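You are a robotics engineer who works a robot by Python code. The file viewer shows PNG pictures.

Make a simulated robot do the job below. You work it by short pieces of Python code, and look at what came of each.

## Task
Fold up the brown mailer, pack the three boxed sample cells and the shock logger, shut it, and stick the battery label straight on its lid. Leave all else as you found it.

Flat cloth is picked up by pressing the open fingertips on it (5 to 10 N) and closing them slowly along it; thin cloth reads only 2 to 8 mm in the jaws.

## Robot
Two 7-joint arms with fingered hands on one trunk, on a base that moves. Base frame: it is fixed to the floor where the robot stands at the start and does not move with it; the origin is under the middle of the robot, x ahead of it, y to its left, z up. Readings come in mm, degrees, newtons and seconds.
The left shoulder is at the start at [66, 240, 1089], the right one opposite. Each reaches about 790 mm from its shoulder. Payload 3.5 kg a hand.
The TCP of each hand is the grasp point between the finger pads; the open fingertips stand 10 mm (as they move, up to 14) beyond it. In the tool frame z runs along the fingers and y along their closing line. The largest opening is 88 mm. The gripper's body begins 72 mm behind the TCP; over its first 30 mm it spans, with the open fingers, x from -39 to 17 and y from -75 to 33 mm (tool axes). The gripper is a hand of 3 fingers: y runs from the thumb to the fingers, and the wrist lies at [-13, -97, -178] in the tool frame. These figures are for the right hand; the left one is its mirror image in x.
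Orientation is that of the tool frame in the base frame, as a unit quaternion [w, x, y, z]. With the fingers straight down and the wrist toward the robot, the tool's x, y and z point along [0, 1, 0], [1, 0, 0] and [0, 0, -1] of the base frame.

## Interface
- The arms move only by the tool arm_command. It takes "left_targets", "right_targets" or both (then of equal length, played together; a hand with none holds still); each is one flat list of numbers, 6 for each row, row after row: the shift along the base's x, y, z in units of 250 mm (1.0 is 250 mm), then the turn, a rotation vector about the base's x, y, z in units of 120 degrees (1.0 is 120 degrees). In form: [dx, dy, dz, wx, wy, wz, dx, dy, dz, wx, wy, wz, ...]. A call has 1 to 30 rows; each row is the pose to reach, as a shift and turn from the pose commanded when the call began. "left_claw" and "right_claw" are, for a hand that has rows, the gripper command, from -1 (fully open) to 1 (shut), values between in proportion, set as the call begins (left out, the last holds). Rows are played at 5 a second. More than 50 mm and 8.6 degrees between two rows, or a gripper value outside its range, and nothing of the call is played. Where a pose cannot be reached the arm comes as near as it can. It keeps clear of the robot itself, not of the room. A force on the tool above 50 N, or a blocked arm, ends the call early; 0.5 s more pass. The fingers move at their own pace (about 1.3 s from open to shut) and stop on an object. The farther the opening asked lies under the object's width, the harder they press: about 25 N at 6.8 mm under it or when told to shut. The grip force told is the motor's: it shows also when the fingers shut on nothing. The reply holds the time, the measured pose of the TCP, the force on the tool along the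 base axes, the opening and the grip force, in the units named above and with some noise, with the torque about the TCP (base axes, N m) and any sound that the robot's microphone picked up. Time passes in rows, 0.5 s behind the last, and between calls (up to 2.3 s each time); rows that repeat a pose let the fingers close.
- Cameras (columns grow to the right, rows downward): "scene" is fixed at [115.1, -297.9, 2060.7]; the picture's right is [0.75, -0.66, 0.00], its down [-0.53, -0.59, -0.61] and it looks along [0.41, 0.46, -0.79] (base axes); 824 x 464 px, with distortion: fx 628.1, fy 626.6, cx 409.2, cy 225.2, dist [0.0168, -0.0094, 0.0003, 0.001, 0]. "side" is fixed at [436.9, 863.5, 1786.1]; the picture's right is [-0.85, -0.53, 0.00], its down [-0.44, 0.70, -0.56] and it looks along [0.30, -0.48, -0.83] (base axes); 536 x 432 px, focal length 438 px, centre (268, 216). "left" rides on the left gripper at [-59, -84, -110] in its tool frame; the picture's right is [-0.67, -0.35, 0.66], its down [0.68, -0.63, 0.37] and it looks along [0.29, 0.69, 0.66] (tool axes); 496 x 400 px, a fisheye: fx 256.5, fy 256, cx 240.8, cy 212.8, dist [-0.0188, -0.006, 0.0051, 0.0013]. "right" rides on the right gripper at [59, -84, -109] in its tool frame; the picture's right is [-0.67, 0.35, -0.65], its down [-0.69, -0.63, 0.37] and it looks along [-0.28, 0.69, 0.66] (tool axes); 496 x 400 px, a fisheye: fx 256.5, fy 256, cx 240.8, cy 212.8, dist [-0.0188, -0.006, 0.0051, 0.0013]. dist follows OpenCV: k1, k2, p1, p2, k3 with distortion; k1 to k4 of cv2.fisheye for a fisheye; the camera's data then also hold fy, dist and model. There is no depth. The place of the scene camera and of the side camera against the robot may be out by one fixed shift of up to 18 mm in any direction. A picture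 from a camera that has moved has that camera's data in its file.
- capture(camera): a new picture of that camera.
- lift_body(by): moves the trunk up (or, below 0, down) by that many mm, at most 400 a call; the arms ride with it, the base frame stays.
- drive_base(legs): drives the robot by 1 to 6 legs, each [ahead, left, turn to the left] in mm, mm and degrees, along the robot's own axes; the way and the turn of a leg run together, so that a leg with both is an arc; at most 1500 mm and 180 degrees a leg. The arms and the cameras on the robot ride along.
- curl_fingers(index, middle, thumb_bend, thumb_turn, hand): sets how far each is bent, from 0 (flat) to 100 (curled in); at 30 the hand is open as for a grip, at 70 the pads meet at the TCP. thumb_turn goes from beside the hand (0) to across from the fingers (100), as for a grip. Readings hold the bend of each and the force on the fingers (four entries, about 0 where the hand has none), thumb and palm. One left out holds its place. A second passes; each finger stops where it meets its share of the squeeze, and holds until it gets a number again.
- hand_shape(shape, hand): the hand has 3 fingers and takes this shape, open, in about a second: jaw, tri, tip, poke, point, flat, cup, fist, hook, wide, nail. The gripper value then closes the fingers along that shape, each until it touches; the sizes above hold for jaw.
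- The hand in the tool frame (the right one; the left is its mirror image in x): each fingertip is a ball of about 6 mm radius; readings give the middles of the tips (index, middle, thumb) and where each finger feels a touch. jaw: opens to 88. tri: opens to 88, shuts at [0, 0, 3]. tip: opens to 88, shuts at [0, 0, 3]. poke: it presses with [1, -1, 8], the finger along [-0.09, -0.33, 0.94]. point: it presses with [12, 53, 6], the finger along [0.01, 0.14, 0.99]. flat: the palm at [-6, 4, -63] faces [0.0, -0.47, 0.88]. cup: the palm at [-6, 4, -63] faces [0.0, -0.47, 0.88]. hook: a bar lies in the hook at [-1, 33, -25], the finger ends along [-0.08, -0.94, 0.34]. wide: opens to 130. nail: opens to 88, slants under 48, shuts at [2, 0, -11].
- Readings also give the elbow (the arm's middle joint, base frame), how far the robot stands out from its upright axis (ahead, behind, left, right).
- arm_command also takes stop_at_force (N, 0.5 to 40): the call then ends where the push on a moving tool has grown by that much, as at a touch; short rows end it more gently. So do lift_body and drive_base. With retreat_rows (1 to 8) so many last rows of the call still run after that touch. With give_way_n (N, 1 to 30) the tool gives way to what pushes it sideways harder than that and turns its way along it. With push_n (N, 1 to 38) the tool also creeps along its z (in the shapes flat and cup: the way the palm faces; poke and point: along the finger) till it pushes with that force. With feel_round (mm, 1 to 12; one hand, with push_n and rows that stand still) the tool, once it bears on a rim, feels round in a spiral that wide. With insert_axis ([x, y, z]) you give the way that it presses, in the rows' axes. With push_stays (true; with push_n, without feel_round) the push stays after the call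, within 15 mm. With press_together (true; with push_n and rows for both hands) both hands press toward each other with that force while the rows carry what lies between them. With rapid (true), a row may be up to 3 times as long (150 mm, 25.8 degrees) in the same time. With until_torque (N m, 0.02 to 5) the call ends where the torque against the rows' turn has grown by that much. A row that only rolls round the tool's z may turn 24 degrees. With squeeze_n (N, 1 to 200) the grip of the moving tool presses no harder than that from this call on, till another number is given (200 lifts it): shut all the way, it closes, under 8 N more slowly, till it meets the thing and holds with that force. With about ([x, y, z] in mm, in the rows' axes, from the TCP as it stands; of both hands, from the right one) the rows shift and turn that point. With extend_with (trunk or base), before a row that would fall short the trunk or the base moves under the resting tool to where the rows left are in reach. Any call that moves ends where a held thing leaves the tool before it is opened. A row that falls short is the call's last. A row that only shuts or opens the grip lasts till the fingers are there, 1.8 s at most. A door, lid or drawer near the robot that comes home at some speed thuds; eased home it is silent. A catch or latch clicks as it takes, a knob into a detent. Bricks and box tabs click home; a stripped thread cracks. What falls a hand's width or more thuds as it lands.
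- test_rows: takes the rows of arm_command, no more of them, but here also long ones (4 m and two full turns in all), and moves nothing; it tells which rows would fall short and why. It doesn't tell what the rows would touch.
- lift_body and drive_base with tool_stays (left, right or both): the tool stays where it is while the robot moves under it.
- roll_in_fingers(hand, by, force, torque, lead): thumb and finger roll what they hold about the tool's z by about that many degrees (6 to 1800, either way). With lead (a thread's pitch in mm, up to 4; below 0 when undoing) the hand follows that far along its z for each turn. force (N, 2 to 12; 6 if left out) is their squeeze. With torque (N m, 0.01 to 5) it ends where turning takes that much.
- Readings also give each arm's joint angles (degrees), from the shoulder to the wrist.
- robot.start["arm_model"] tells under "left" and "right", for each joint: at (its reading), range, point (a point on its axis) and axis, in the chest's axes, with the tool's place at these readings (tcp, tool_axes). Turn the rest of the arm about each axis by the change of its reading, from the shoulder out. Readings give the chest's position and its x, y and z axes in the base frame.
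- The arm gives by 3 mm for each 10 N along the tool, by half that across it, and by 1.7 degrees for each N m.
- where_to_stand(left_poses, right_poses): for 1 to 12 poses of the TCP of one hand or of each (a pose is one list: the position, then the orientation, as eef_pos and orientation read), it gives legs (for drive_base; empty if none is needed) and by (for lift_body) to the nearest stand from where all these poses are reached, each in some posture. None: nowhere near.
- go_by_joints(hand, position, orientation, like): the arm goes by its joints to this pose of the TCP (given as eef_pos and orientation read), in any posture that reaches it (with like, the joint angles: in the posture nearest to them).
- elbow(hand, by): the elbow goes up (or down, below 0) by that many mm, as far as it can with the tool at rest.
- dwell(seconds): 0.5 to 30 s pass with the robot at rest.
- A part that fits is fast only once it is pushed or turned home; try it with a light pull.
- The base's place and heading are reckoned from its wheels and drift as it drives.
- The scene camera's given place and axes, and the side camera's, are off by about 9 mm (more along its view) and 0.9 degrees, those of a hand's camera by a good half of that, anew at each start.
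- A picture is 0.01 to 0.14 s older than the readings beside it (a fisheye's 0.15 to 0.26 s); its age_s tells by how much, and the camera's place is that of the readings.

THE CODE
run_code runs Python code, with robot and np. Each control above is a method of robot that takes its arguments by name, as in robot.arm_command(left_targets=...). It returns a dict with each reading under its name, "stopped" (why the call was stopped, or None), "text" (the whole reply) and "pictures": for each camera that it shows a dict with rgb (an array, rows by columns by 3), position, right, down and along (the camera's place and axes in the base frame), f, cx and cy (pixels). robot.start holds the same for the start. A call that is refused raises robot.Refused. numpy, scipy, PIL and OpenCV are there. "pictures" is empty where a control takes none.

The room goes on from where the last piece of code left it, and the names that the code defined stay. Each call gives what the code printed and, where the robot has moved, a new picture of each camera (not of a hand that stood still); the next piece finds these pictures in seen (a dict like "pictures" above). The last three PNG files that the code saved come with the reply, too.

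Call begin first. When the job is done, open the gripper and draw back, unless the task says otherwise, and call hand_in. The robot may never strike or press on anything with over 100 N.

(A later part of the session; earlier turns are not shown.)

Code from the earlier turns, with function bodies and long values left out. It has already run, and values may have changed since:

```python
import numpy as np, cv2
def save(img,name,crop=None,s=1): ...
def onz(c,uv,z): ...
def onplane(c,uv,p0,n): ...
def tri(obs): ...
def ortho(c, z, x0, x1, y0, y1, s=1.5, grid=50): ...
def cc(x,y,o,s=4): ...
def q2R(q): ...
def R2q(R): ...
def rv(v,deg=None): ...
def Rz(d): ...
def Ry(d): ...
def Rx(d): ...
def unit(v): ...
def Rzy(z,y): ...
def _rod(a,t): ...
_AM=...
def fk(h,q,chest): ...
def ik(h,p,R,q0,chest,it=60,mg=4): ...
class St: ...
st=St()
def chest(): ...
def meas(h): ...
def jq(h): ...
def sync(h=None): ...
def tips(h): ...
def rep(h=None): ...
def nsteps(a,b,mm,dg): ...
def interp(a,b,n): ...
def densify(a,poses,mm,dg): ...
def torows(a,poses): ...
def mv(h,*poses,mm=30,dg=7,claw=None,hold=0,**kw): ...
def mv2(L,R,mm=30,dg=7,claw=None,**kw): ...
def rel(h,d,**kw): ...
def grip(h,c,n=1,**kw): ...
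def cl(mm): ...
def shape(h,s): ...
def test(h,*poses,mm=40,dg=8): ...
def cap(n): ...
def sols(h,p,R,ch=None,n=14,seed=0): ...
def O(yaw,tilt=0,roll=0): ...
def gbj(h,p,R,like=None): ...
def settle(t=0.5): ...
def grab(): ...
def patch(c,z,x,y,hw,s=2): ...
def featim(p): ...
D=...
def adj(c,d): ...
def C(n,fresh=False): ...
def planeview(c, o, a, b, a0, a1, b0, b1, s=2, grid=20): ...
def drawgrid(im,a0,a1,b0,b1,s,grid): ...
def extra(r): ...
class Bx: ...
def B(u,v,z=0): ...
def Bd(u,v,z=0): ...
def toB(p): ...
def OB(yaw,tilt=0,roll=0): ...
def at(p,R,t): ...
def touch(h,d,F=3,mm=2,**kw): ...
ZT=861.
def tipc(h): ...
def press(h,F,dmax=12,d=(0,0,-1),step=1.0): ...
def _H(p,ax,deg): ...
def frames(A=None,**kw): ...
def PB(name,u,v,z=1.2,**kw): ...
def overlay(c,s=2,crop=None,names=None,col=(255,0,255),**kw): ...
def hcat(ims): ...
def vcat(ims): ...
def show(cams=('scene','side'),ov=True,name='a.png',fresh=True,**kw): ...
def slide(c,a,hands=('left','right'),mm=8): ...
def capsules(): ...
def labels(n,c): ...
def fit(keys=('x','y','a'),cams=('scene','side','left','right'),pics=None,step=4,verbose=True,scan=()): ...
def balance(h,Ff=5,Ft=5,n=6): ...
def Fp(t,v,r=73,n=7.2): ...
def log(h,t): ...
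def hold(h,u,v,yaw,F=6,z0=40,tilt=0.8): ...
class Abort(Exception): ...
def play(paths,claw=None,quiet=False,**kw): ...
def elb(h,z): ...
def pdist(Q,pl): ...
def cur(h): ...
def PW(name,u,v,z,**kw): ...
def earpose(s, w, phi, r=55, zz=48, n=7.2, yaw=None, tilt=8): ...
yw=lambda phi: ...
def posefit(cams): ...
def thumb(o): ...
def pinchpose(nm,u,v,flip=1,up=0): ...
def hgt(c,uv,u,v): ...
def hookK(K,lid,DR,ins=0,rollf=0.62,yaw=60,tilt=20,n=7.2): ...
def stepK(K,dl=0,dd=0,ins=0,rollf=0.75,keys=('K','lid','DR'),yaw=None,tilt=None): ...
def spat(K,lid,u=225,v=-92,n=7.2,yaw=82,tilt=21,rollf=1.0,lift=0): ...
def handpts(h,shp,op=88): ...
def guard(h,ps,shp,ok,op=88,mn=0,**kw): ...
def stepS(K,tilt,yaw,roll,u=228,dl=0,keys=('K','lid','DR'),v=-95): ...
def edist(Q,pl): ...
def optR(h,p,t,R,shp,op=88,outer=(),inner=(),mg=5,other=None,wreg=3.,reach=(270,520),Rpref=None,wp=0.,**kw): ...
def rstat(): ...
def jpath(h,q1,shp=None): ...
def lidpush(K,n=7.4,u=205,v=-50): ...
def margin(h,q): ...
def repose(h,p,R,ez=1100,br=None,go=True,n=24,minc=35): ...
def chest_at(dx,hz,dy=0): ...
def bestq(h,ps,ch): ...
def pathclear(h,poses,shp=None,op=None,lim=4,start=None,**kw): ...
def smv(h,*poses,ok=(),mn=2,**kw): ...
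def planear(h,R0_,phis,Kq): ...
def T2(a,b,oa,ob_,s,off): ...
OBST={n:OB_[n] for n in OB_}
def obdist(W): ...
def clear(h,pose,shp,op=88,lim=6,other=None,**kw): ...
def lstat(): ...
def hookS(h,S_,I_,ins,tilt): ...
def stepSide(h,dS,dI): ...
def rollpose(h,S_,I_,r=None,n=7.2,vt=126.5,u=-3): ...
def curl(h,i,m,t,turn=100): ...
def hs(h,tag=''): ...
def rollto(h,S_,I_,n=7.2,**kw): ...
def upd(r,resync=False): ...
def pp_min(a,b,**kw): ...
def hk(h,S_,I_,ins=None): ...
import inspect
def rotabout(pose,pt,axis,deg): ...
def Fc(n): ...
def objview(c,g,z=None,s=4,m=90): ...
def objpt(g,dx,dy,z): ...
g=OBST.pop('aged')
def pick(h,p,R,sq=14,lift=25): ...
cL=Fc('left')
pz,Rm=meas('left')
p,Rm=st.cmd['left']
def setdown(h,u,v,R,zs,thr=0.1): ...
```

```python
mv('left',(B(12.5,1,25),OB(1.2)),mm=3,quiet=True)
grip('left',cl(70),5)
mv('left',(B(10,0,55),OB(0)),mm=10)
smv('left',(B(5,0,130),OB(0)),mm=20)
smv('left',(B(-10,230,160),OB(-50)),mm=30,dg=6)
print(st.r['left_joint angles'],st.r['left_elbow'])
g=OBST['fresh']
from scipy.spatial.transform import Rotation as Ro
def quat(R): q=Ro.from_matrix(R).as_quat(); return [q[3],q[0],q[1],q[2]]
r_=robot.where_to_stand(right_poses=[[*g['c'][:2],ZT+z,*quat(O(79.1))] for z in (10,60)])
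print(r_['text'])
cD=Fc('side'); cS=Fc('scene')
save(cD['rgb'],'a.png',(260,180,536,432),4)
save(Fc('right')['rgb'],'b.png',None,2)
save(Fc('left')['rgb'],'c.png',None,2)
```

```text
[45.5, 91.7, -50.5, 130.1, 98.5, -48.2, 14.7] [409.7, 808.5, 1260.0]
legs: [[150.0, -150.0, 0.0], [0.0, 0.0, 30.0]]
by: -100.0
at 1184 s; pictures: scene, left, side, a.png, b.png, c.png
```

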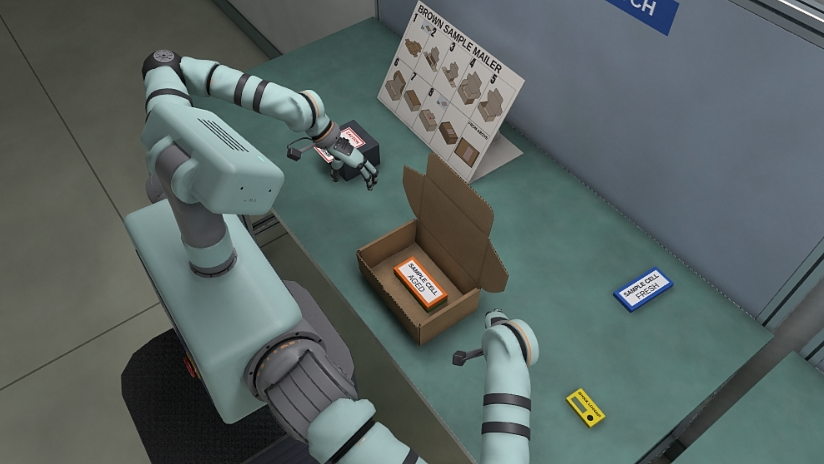

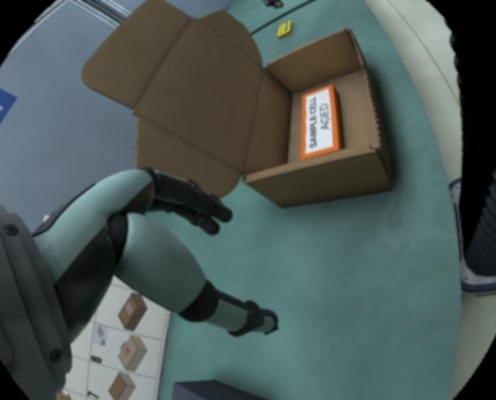

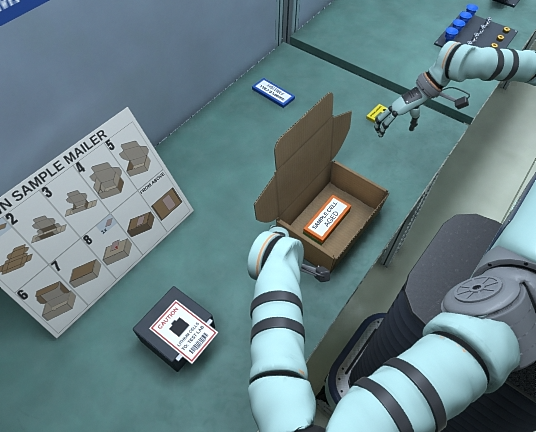

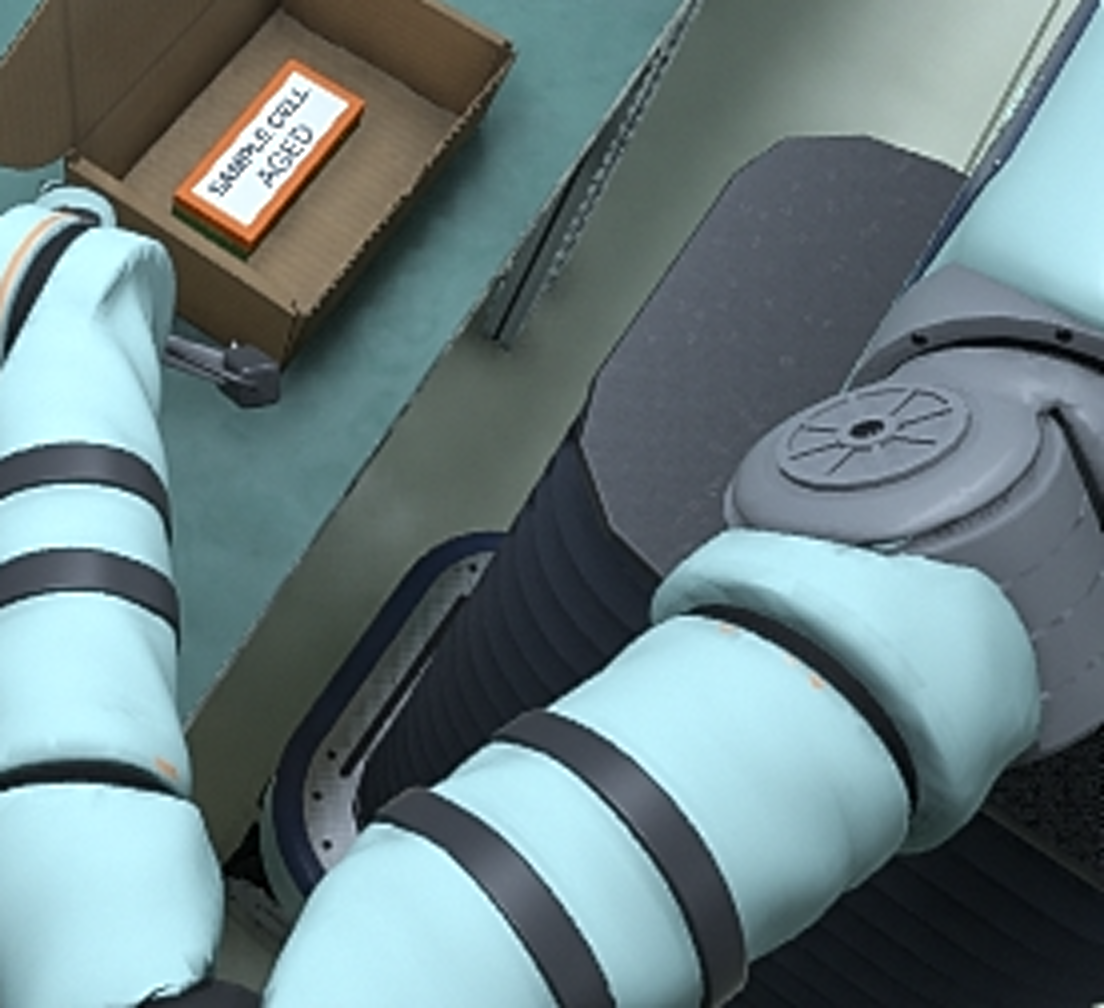

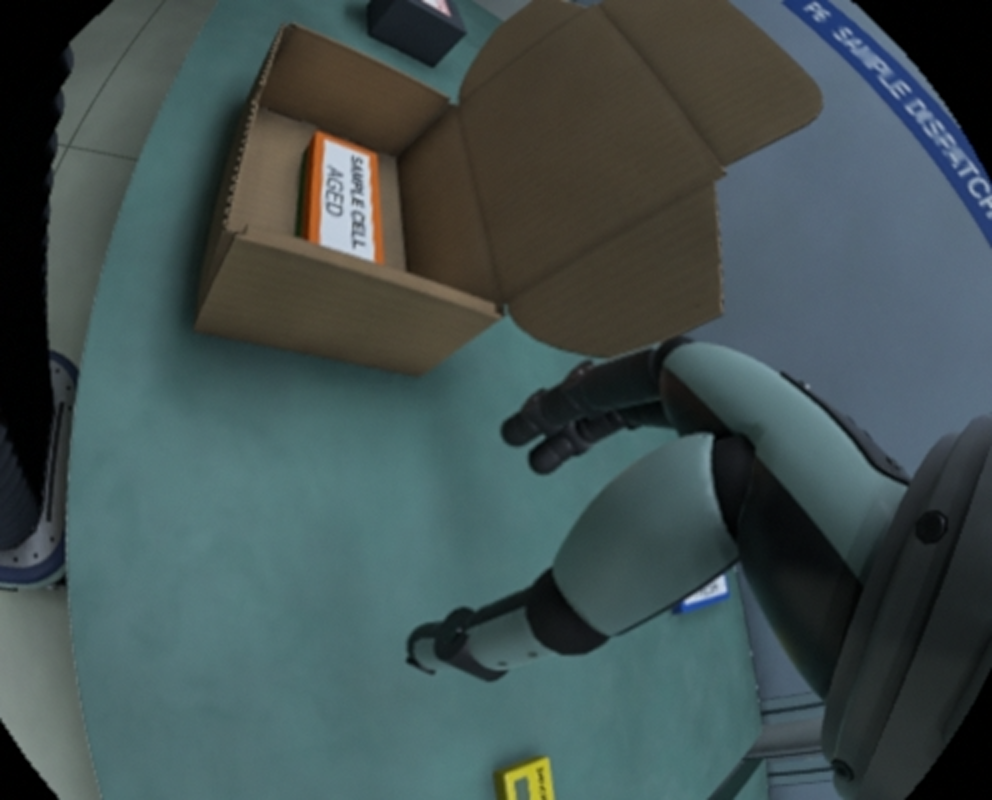

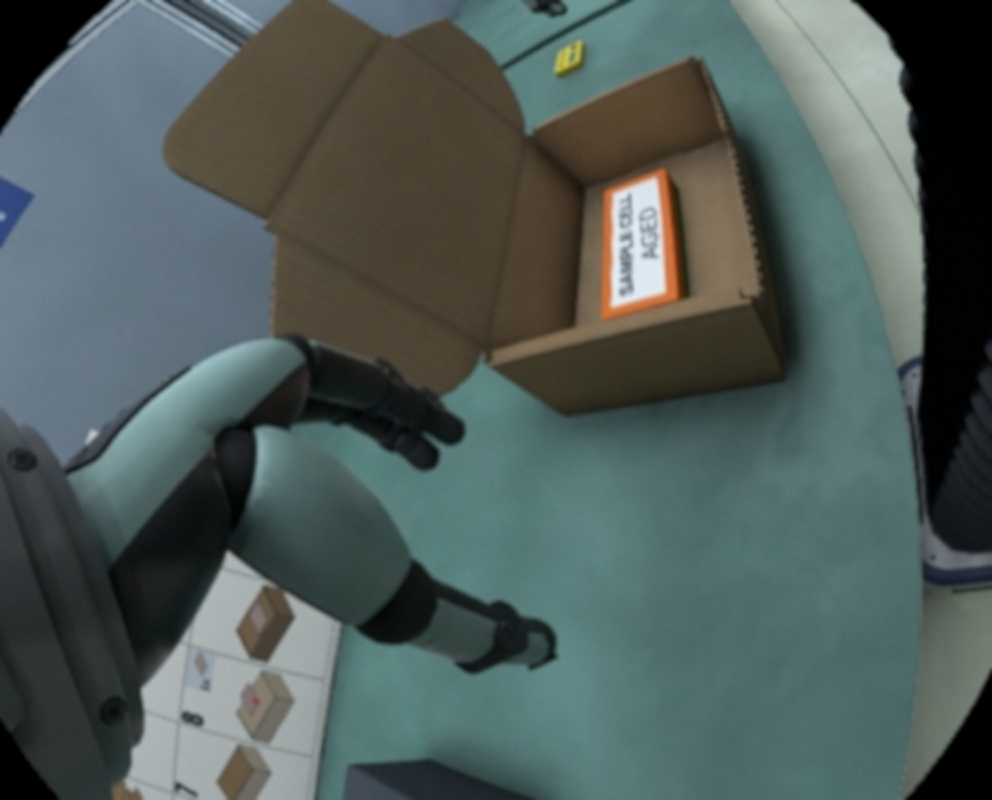

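```python
def chest_gen(x,y,hd,hz):
    cx=np.interp(hz,[1094,1160,1210,1280,1380],[38.5,14,-5,-17,-20]); pt=np.interp(hz,[1094,1160,1210,1280,1380],[12,7.4,4.6,1.7,0])
    return (np.array([x,y,0])+Rz(hd)@np.array([cx,0,hz]),(Rz(hd)@Ry(pt)).T)
g=OBST['fresh']; ax=np.array([np.cos(np.radians(-10.9)),np.sin(np.radians(-10.9)),0])
for rl in (20,-20): print(rl,O(79.1,0,rl)[:,2])
print('leg foot',onz(cD,(385,265),0),'platform',[np.round(onz(cD,uv,z_)) for uv,z_ in (((368,314),250),((326,385),250),((368,314),150),((326,385),150))])
def reachm(h,ps,ch):
    best=None
    for q,pts in sols(h,ps[0],ps[1],ch,n=6):
        m=np.minimum(q-_AM[h]['rng'][:,0],_AM[h]['rng'][:,1]-q)
        if best is None or m.min()>best[0]: best=(int(m.min()),int(m.argmin())+1,int(q[3]),int(pts[3][2]))
    return best
sg=1 if O(79.1,0,20)[0,2]>0 else -1
for (x,y,hd) in ((216,298,-7),(236,170,-7),(210,200,13),(205,170,23),(205,130,23),(205,130,33)):
    ch=chest_gen(x,y,hd,1094)
    print((x,y,hd),[[reachm('right',(np.array([*(g['c']-off*ax)[:2],ZT+10]),O(79.1,0,sg*rl)),ch) for rl in (10,20,35)] for off in (0,45)])
```

```text
20 [-0.33584966  0.06467445 -0.93969262]
-20 [ 0.33584966 -0.06467445 -0.93969262]
leg foot [[ 454.46891313 -225.10965688    0.        ]] platform [array([[425., 149., 250.]]), array([[442., 453., 250.]]), array([[425., 102., 150.]]), array([[442., 426., 150.]])]
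(216, 298, -7) [[None, None, None], [None, None, (23, 4, 25, 1050)]]
(236, 170, -7) [[None, None, (28, 4, 30, 1026)], [None, (33, 4, 35, 1035), (57, 4, 59, 1018)]]
(210, 200, 13) [[None, (28, 4, 30, 1072), (54, 4, 56, 1008)], [(41, 4, 43, 1060), (57, 4, 59, 1022), (59, 5, 75, 1007)]]
(205, 170, 23) [[(25, 4, 27, 1046), (48, 4, 50, 1027), (62, 5, 68, 1010)], [(56, 4, 58, 1032), (64, 5, 70, 1026), (60, 4, 83, 1021)]]
(205, 130, 23) [[(35, 4, 37, 1043), (53, 4, 55, 1026), (59, 5, 72, 1012)], [(60, 4, 62, 1031), (62, 5, 74, 1028), (56, 4, 87, 1027)]]
(205, 130, 33) [[(47, 4, 49, 1037), (61, 4, 63, 1032), (65, 4, 78, 1027)], [(65, 2, 69, 1043), (64, 4, 79, 1044), (52, 4, 91, 1032)]]
at 1184 s; pictures: none, as the robot has not moved
```

```python
smv('right',(np.array([520,-130,1030.]),O(30)),mm=30,dg=6)
smv('left',(np.array([600,600,1040.]),O(-45)),mm=30,dg=6)
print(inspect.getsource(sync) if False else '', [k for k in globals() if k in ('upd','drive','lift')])
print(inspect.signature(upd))
r_=robot.drive_base(legs=[[4.9,-128.4,0]]); upd(r_); print(r_['stopped'],r_['robot x, y, heading'])
r_=robot.drive_base(legs=[[0,0,30]]); upd(r_); print(r_['stopped'],r_['robot x, y, heading'])
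sync(); print(st.cmd['left'][0],st.cmd['right'][0],st.r['chest position'])
```

```text
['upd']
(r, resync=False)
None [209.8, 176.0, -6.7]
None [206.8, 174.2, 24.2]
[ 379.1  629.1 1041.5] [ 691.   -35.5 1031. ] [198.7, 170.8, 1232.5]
at 1191 s; pictures: scene, right, left, side
```

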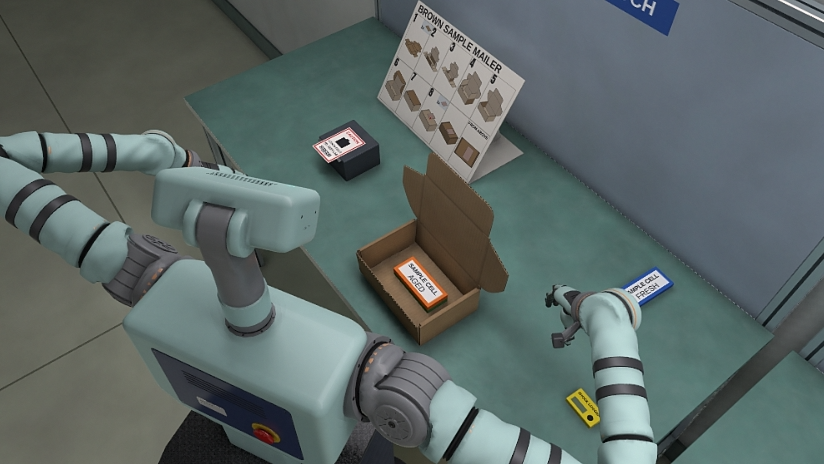

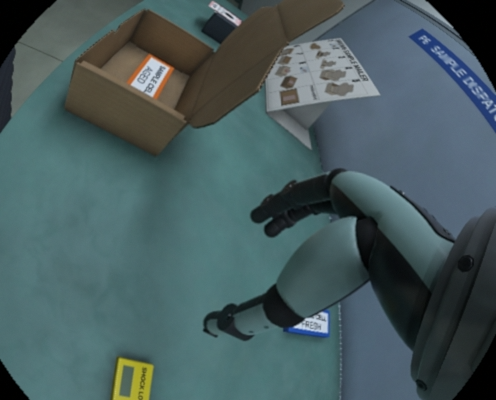

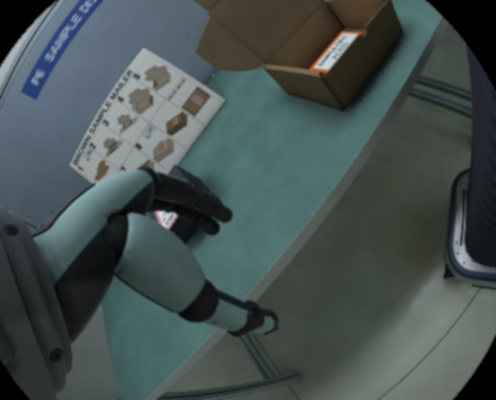

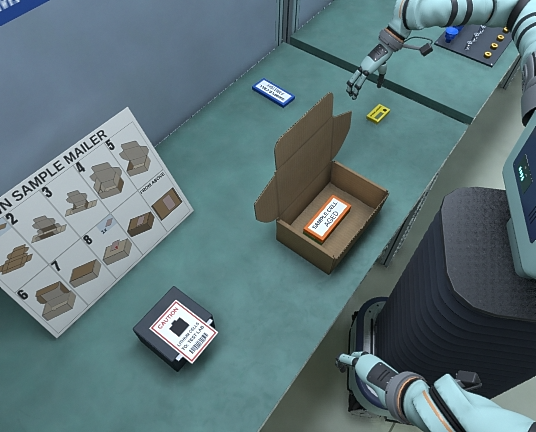

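```python
r_=robot.lift_body(by=-125,tool_stays='both'); upd(r_); sync(); print(r_['stopped'],r_['chest position'],r_['right_eef_pos'],r_['left_eef_pos'],r_['right_elbow'],r_['right_joint angles'])
g=OBST['fresh']
Rf=O(79.1,0,-20)
ps=[(np.array([860,-60,ZT+110.]),O(70,0,-15)),(np.array([*(g['c']-20*ax)[:2],ZT+70]),Rf),(np.array([*g['c'][:2],ZT+10]),Rf)]
print(test('right',*ps)); print(pathclear('right',ps[:2],lim=30))
```

```text
None [234.7, 187.8, 1106.5] [691.7, -36.8, 1032.1] [378.9, 628.6, 1041.6] [455.7, -308.8, 1101.2] [-25.7, 83.1, 59.5, 122.9, 136.3, -89.9, 13.5]
every row is in reach
right fingertips at the last pose, as now bent (base frame): [[987.0, -33.0, 866.0], [1001.0, -37.0, 871.0], [976.0, -116.0, 868.0]]
{}
at 1194 s; pictures: scene, side
```

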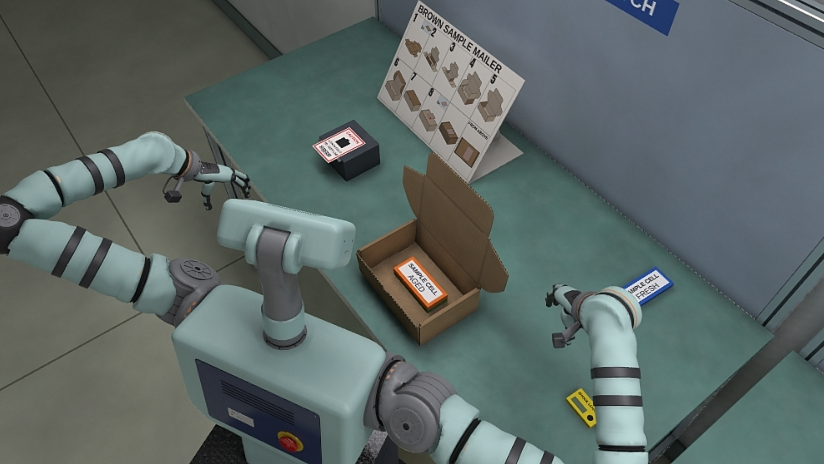

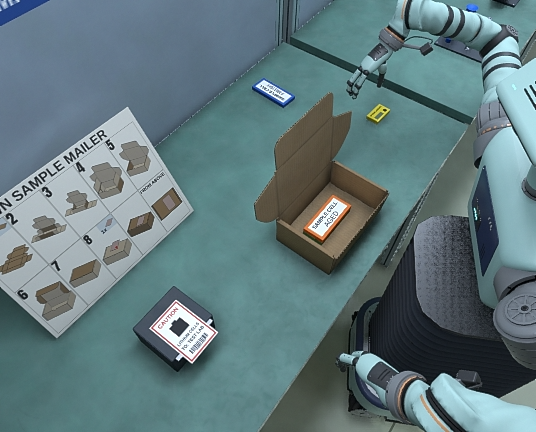

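```python
smv('right',*ps[:2],claw=cl(74),mm=25,dg=6,hold=3); settle()
print(st.r['right_elbow'],st.r['right_joint angles'])
gf=dict(g); gf['a']=-10.9
cR=Fc('right')
save(hcat([objview(cR,gf,z=ZT+12),objview(Fc('side'),gf,z=ZT+12)]),'a.png')
```

```text
[612.5, -201.7, 1061.5] [46.4, 76.6, -17.2, 62.2, 125.2, -81.0, -51.3]
at 1198 s; pictures: scene, right, side, a.png
```

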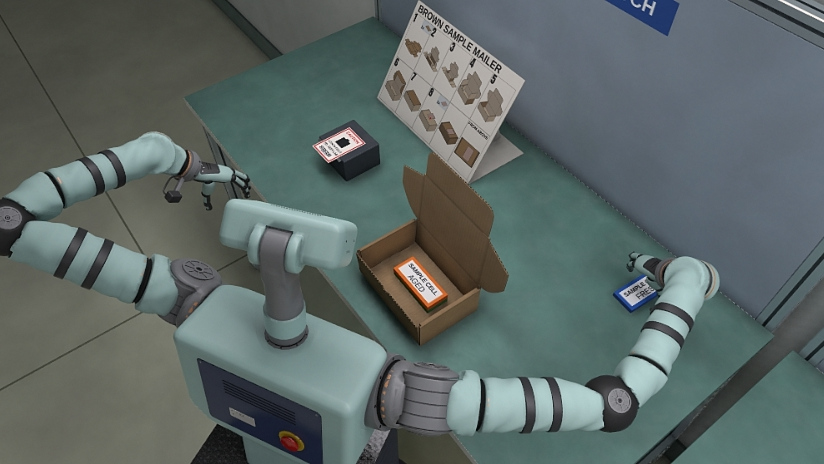

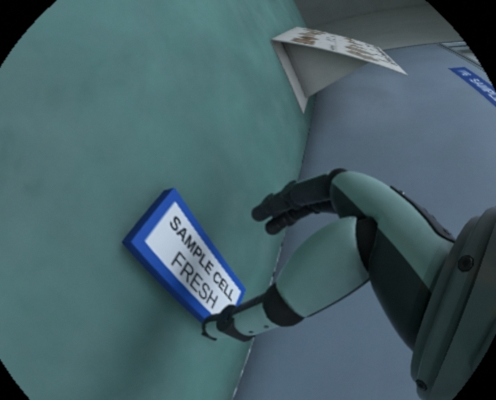

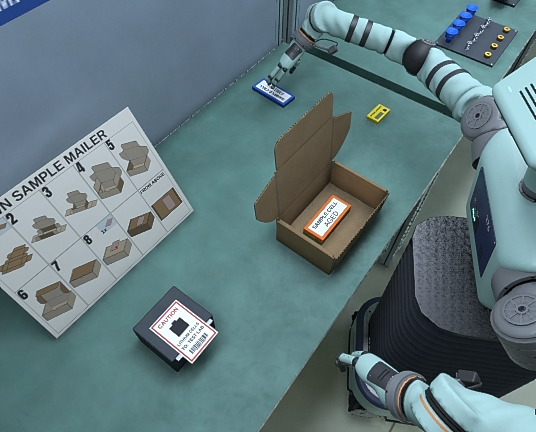

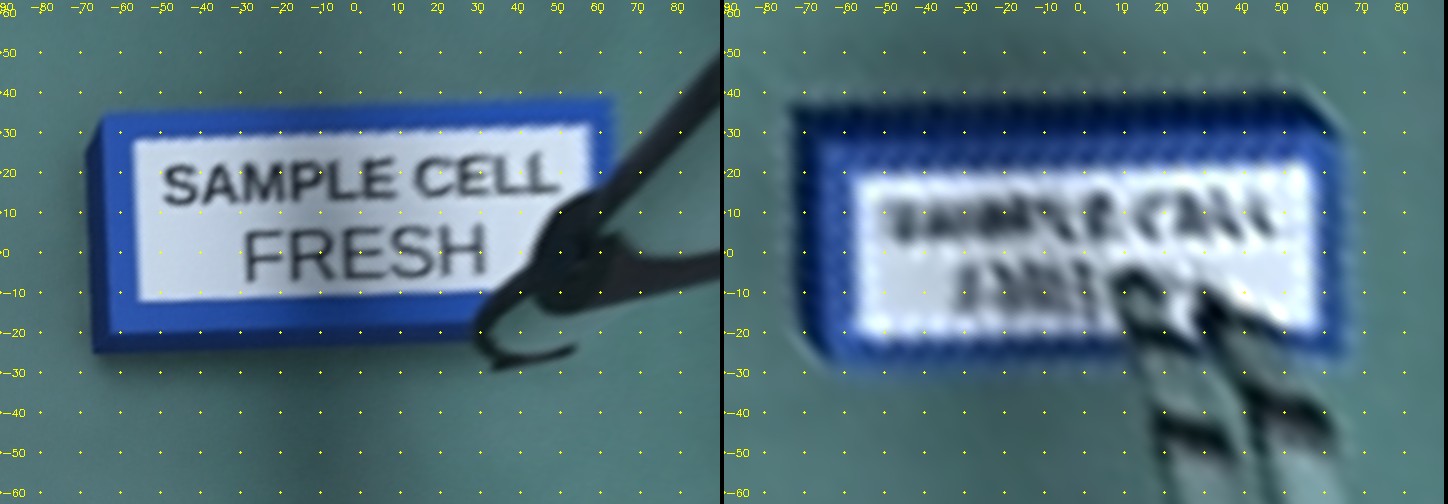

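```python
OBST.pop('fresh')
Rf=O(81,0,-13)
pf=objpt(gf,-2,11.5,ZT+11)
print(test('right',(pf+[0,0,35],Rf),(pf,Rf)))
mv('right',(pf+[0,0,35],Rf),mm=15,dg=4,hold=3); settle()
cR=Fc('right'); print(st.r['right_elbow'],st.r['right_joint angles'])
save(objview(cR,gf,z=ZT+12),'a.png')
```

```text
every row is in reach
right fingertips at the last pose, as now bent (base frame): [[987.0, -20.0, 869.0], [1002.0, -22.0, 873.0], [978.0, -107.0, 871.0]]
[652.8, -140.1, 1063.7] [62.2, 66.9, -22.8, 38.4, 126.0, -94.4, -55.7]
at 1200 s; pictures: scene, right, side, a.png
```

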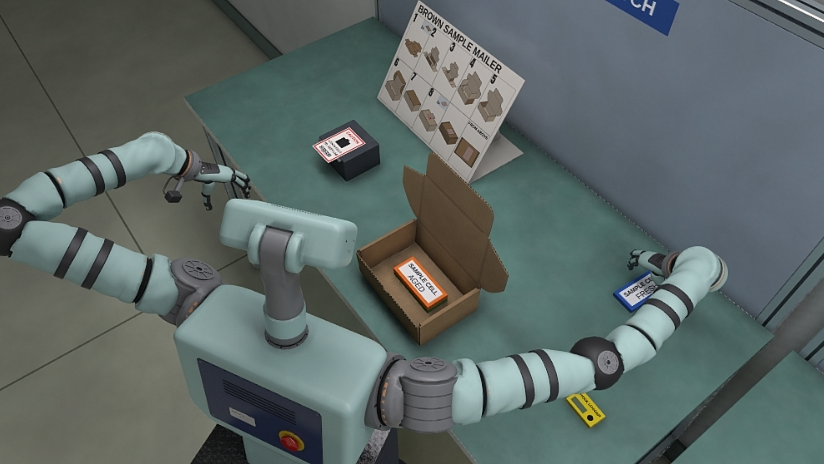

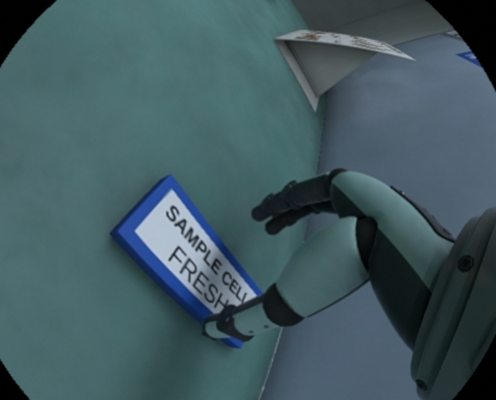

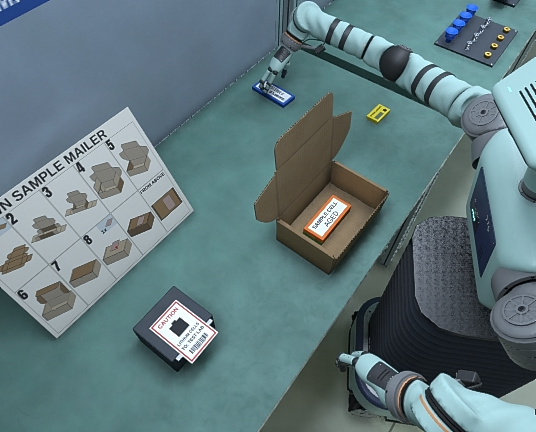

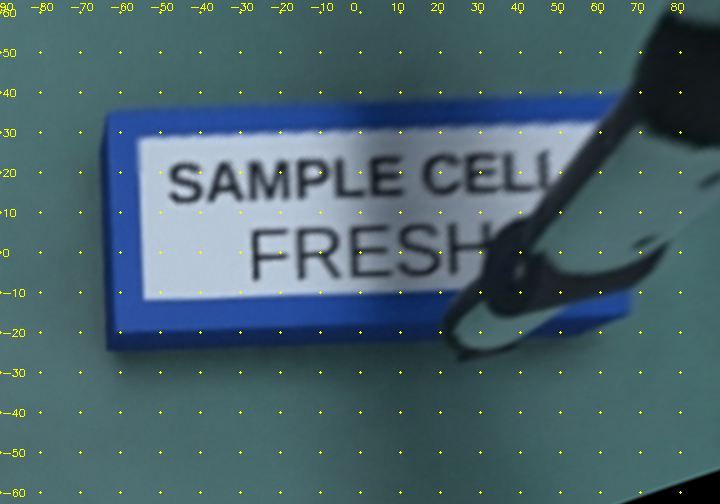

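```python
pf=objpt(gf,0,12,ZT+10.5)
pick('right',pf,Rf,sq=16)
cR=Fc('right'); pz,Rm=meas('right')
ex=unit(-Rm[:,0]*[1,1,0]); ey=unit(Rm[:,1]*[1,1,0])
save(planeview(cR,pz+np.array([0,0,1.5]),ex,ey,-90,90,-60,60,5,10),'a.png')
```

```text
down [0.1, 0.0, 0.1, 0.0, 0.0, 0.0] [ 8.5 12.  10.5]
grip 49.8 [10.2, 5.7, 0.0, 0.1, 15.6, 0.1] [0.1, 0.6, 0.0] [ 7.6 11.6  9.9]
lift [ 0.02  0.23 -0.05] [-0.09, -0.08, -1.1] 49.5 [9.9, 6.5, 0.0, 0.1, 16.4, 0.0] [[5.0, 29.9, 3.4], [-8.6, 31.5, 2.6], [-1.6, -31.6, 2.9]]
at 1207 s; pictures: scene, right, side, a.png
```

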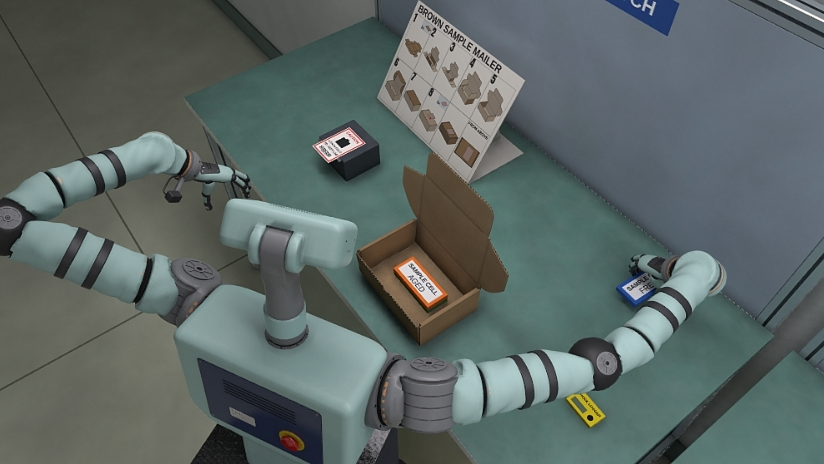

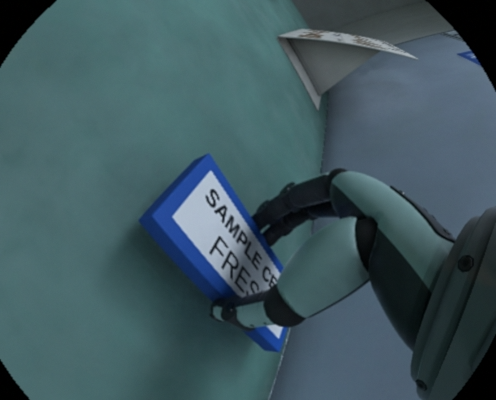

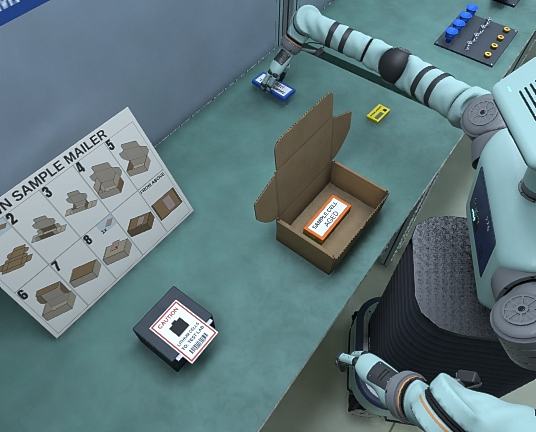

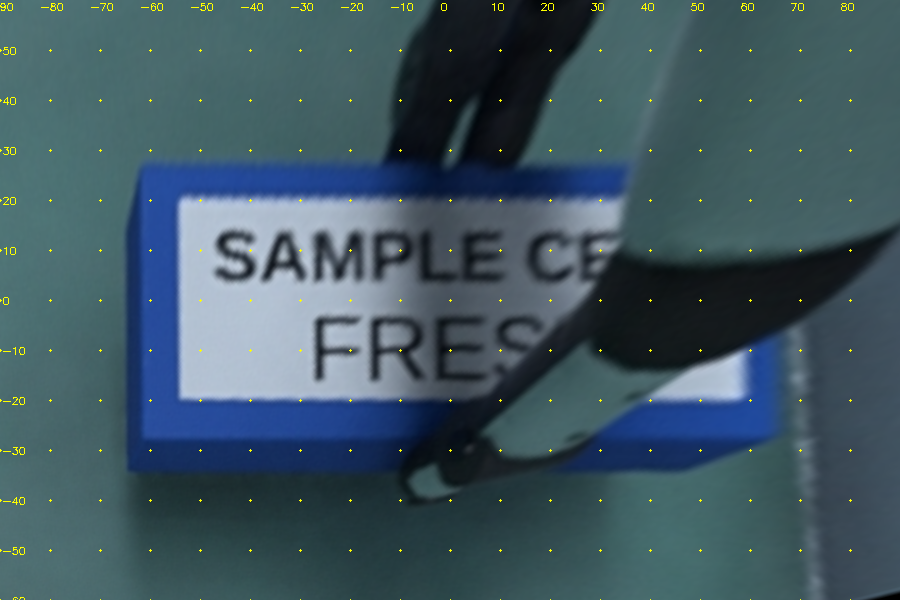

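```python
zc=st.cmd['right'][0][2]
ps=[(np.array([820,-40,zc]),O(60,0,-13)),(np.array([700,-25,zc]),O(20,0,-13)),(np.array([660,-25,zc]),O(0,0,-13))]
print(test('right',*ps)); print(pathclear('right',ps,lim=25))
smv('right',*ps,mm=20,dg=5,hold=3)
print(st.r['right_elbow'],st.r['right_joint angles'],st.r['right_opening'])
for z in (16,12.5,11,10,9):
    mv('right',(np.array([660,-25,ZT+z]),None),mm=4,hold=4,quiet=True); print(z,st.r['right_mean force'],np.round(tips('right')[:,2]-ZT,1))
    if st.r['right_mean force'][2]>0.1: break
grip('right',cl(74),5)
rel('right',np.array([0,0,40]),mm=10)
smv('right',(np.array([690,-40,1030.]),O(55)),mm=30,dg=6)
```

```text
right hand would fall short: row 11, 12, 13 (row 11: joint 1, 4 at its end (1 is at the shoulder); short by 4.0 mm and 2.0 degrees; the last pose is in reach with the trunk moved by 50.0 mm; with extend_with the robot looks for a place from which the rows are in reach)
right fingertips at the last pose, as now bent (base frame): [[689.0, -22.0, 893.0], [691.0, -35.0, 896.0], [628.0, -28.0, 894.0]]
{}
  >> ['right hand out of reach, approached as far as the arm can: row 5 (row 5: joint 1, 4 at its end (1 is at the shoulder); short by 10.0 mm and 4.0 degrees)']
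  FELL SHORT right [31.7 -2.2  1.7]
['right hand out of reach, approached as far as the arm can: row 5 (row 5: joint 1, 4 at its end (1 is at the shoulder); short by 10.0 mm and 4.0 degrees)']
left p [380.1, 629.2, 1040.4] err [-0.1  0.1  0. ] 0.0 F [0.4, 0.2, 0.0] open 70.4 g 0.0 ff [0.1, 0.0, 0.0, 0.0, 0.0, 0.1] q [62, 141, -52, 135, 157, -47, -22] el [15, 595, 1286]
right p [691.7, -27.2, 898.2] err [0. 0. 0.] 0.0 F [-0.5, 1.0, -1.7] open 49.5 g 15.5 ff [9.5, 6.0, 0.1, 0.0, 15.3, 0.0] q [-62, 104, 56, 144, 65, -77, 97] el [498, -275, 1184]
Traceback (most recent call last):
  File "code127", line 4, in <module>
    smv('right',*ps,mm=20,dg=5,hold=3)
    ~~~^^^^^^^^^^^^^^^^^^^^^^^^^^^^^^^
  File "code67", line 10, in smv
    return mv(h,*poses,**kw)
  File "code23", line 9, in play
    print(extra(r)); rep(); raise Abort(str(r['stopped']))
                            ^^^^^^^^^^^^^^^^^^^^^^^^^^^^^^
Abort: None
at 1213 s; pictures: scene, right, side
```

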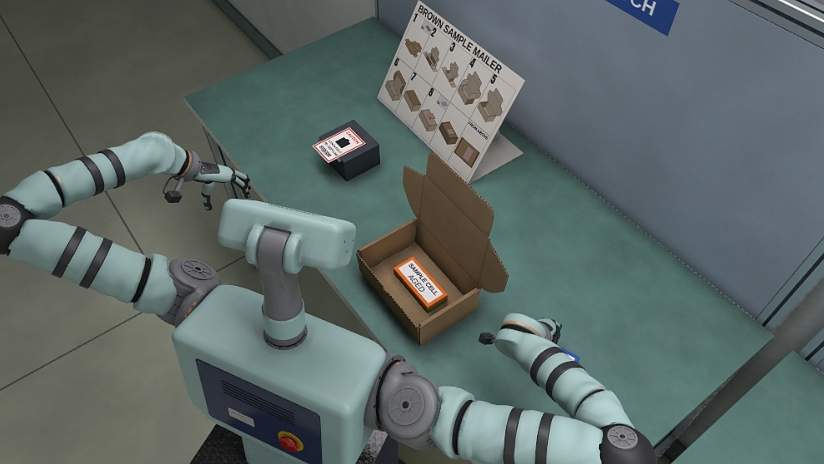

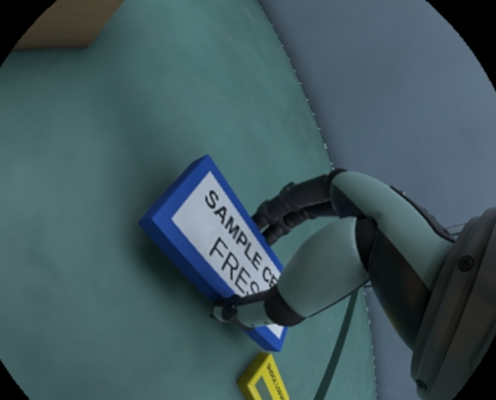

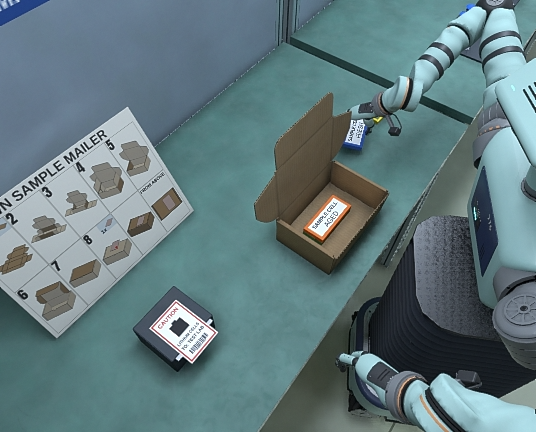

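```python
sync(); print(Ro.from_matrix(st.cmd['right'][1]@O(0,0,-13).T).as_rotvec(degrees=True))
ps=[(np.array([730,-25,zc]),O(12,0,-13)),(np.array([730,-25,ZT+10]),O(12,0,-13))]
print(test('right',*ps))
mv('right',ps[0],mm=12,dg=4,hold=3)
print(st.r['right_elbow'],st.r['right_joint angles'],st.r['right_opening'])
for z in (17,13.5,12,11,10,9):
    mv('right',(np.array([730,-25,ZT+z]),None),mm=4,hold=4,quiet=True); print(z,st.r['right_mean force'],np.round(tips('right')[:,2]-ZT,1))
    if st.r['right_mean force'][2]>0.1: break
grip('right',cl(74),5)
rel('right',np.array([0,0,40]),mm=10)
ps=[(np.array([730,-60,1020.]),O(55))]
print(test('right',*ps))
```

```text
[ 0.05752524 -0.11125884 14.81991557]
every row is in reach
right fingertips at the last pose, as now bent (base frame): [[757.0, -13.0, 866.0], [761.0, -27.0, 869.0], [697.0, -31.0, 867.0]]
[523.0, -255.8, 1193.4] [-61.0, 109.7, 55.3, 135.8, 67.6, -74.9, 97.5] 48.9
17 [0.02, 0.11, -1.32] [11.7 15.6 13.8]
13.5 [-0.21, -0.25, -1.36] [ 8.  12.   9.6]
12 [-0.05, 0.01, -0.93] [ 7.8 11.7  9.1]
11 [-0.3, -1.34, 2.19] [ 6.8 10.7  8.8]
every row is in reach
right fingertips at the last pose, as now bent (base frame): [[749.0, -21.0, 1016.0], [760.0, -29.0, 1015.0], [703.0, -95.0, 1017.0]]
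at 1223 s; pictures: scene, right, side
```

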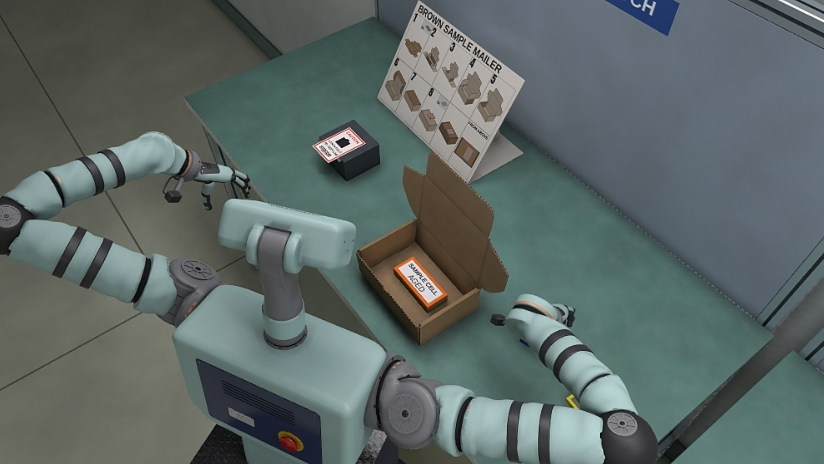

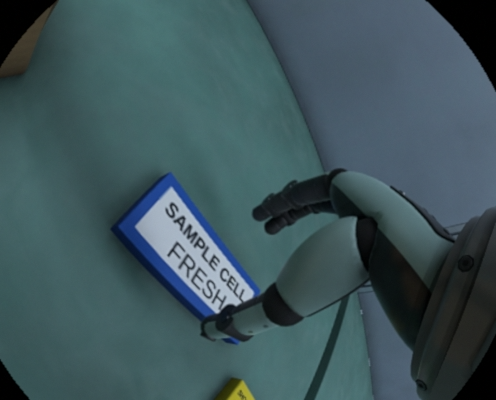

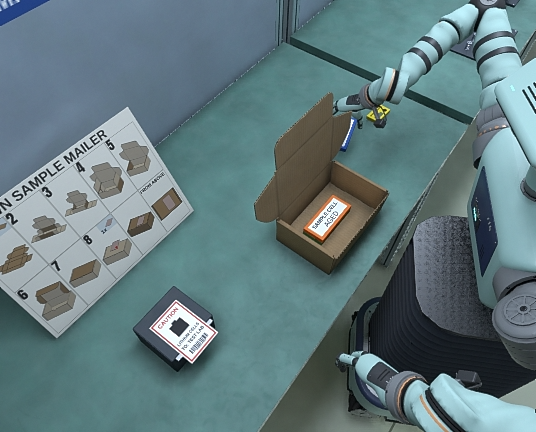

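```python
smv('right',*ps,mm=25,dg=6)
r_=robot.lift_body(by=125,tool_stays='both'); upd(r_); sync(); print(r_['stopped'],r_['chest position'],r_['right_eef_pos'],r_['left_eef_pos'])
r_=robot.drive_base(legs=[[0,0,-30.5]]); upd(r_); print(r_['stopped'],r_['robot x, y, heading'])
x,y,hd=r_['robot x, y, heading']; d=Rz(-hd)@np.array([210-x,268-y,0])
r_=robot.drive_base(legs=[[d[0],d[1],0]]); upd(r_); print(r_['stopped'],r_['robot x, y, heading'])
sync(); print(st.cmd['left'][0],st.cmd['right'][0],st.r['chest position'],st.r['right_joint angles'],st.r['left_joint angles'])
```

```text
None [198.9, 171.3, 1233.6] [726.6, -58.6, 1018.1] [381.6, 629.9, 1040.7]
None [205.9, 173.9, -6.7]
None [213.7, 272.5, -6.5]
[ 594.   572.7 1039.6] [ 536.1 -194.6 1019.9] [199.9, 275.0, 1234.3] [-27.4, 97.5, 16.2, 112.5, 117.8, -44.8, -9.5] [35.1, 117.3, -51.5, 132.1, 116.6, -27.6, -8.5]
at 1231 s; pictures: scene, right, left, side
```

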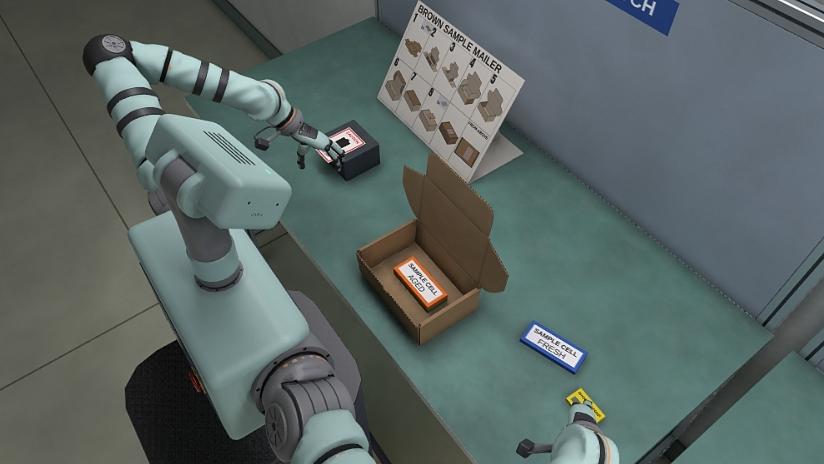

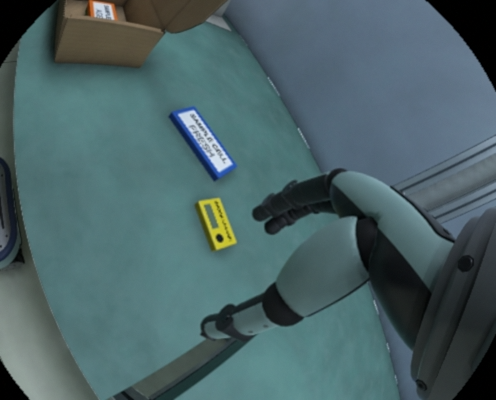

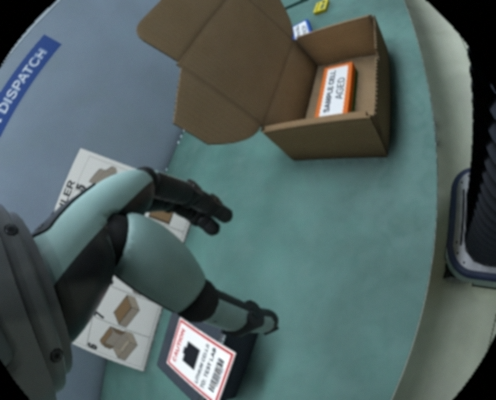

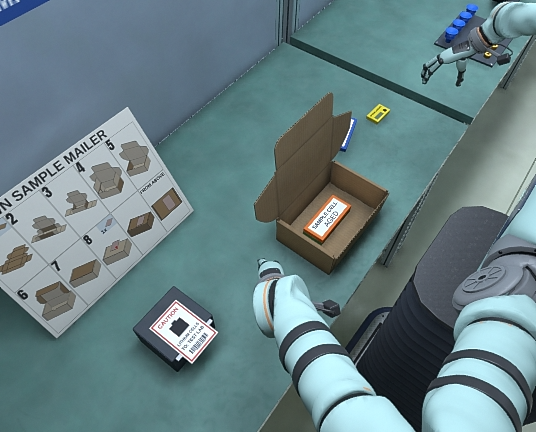

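```python
smv('right',(B(-10,-250,150),OB(50)),mm=30,dg=6)
smv('left',(B(-10,250,150),OB(-50)),mm=30,dg=6); settle()
print(st.r['right_joint angles'],st.r['left_joint angles'])
a_=posefit(('scene','side')); b_=posefit(('left','right')); print(a_,b_,b_-a_)
cL,cR=Fc('left'),Fc('right')
save(hcat([overlay(cL,2),overlay(cR,2)]),'a.png')
lg=OBST['logger']
save(hcat([objview(cR,lg,m=60),objview(Fc('scene'),lg,m=60)]),'b.png')
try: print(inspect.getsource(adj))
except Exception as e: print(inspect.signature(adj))
print(D)
```

```text
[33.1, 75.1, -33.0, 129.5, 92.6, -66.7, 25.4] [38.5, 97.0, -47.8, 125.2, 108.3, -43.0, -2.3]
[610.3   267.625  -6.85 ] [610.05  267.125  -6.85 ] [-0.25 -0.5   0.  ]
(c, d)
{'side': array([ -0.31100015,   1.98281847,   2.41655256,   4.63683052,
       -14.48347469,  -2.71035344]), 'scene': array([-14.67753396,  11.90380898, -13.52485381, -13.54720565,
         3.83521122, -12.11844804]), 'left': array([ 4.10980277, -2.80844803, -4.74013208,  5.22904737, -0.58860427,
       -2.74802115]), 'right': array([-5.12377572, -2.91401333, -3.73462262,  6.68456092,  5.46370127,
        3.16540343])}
at 1235 s; pictures: scene, right, left, side, a.png, b.png
```

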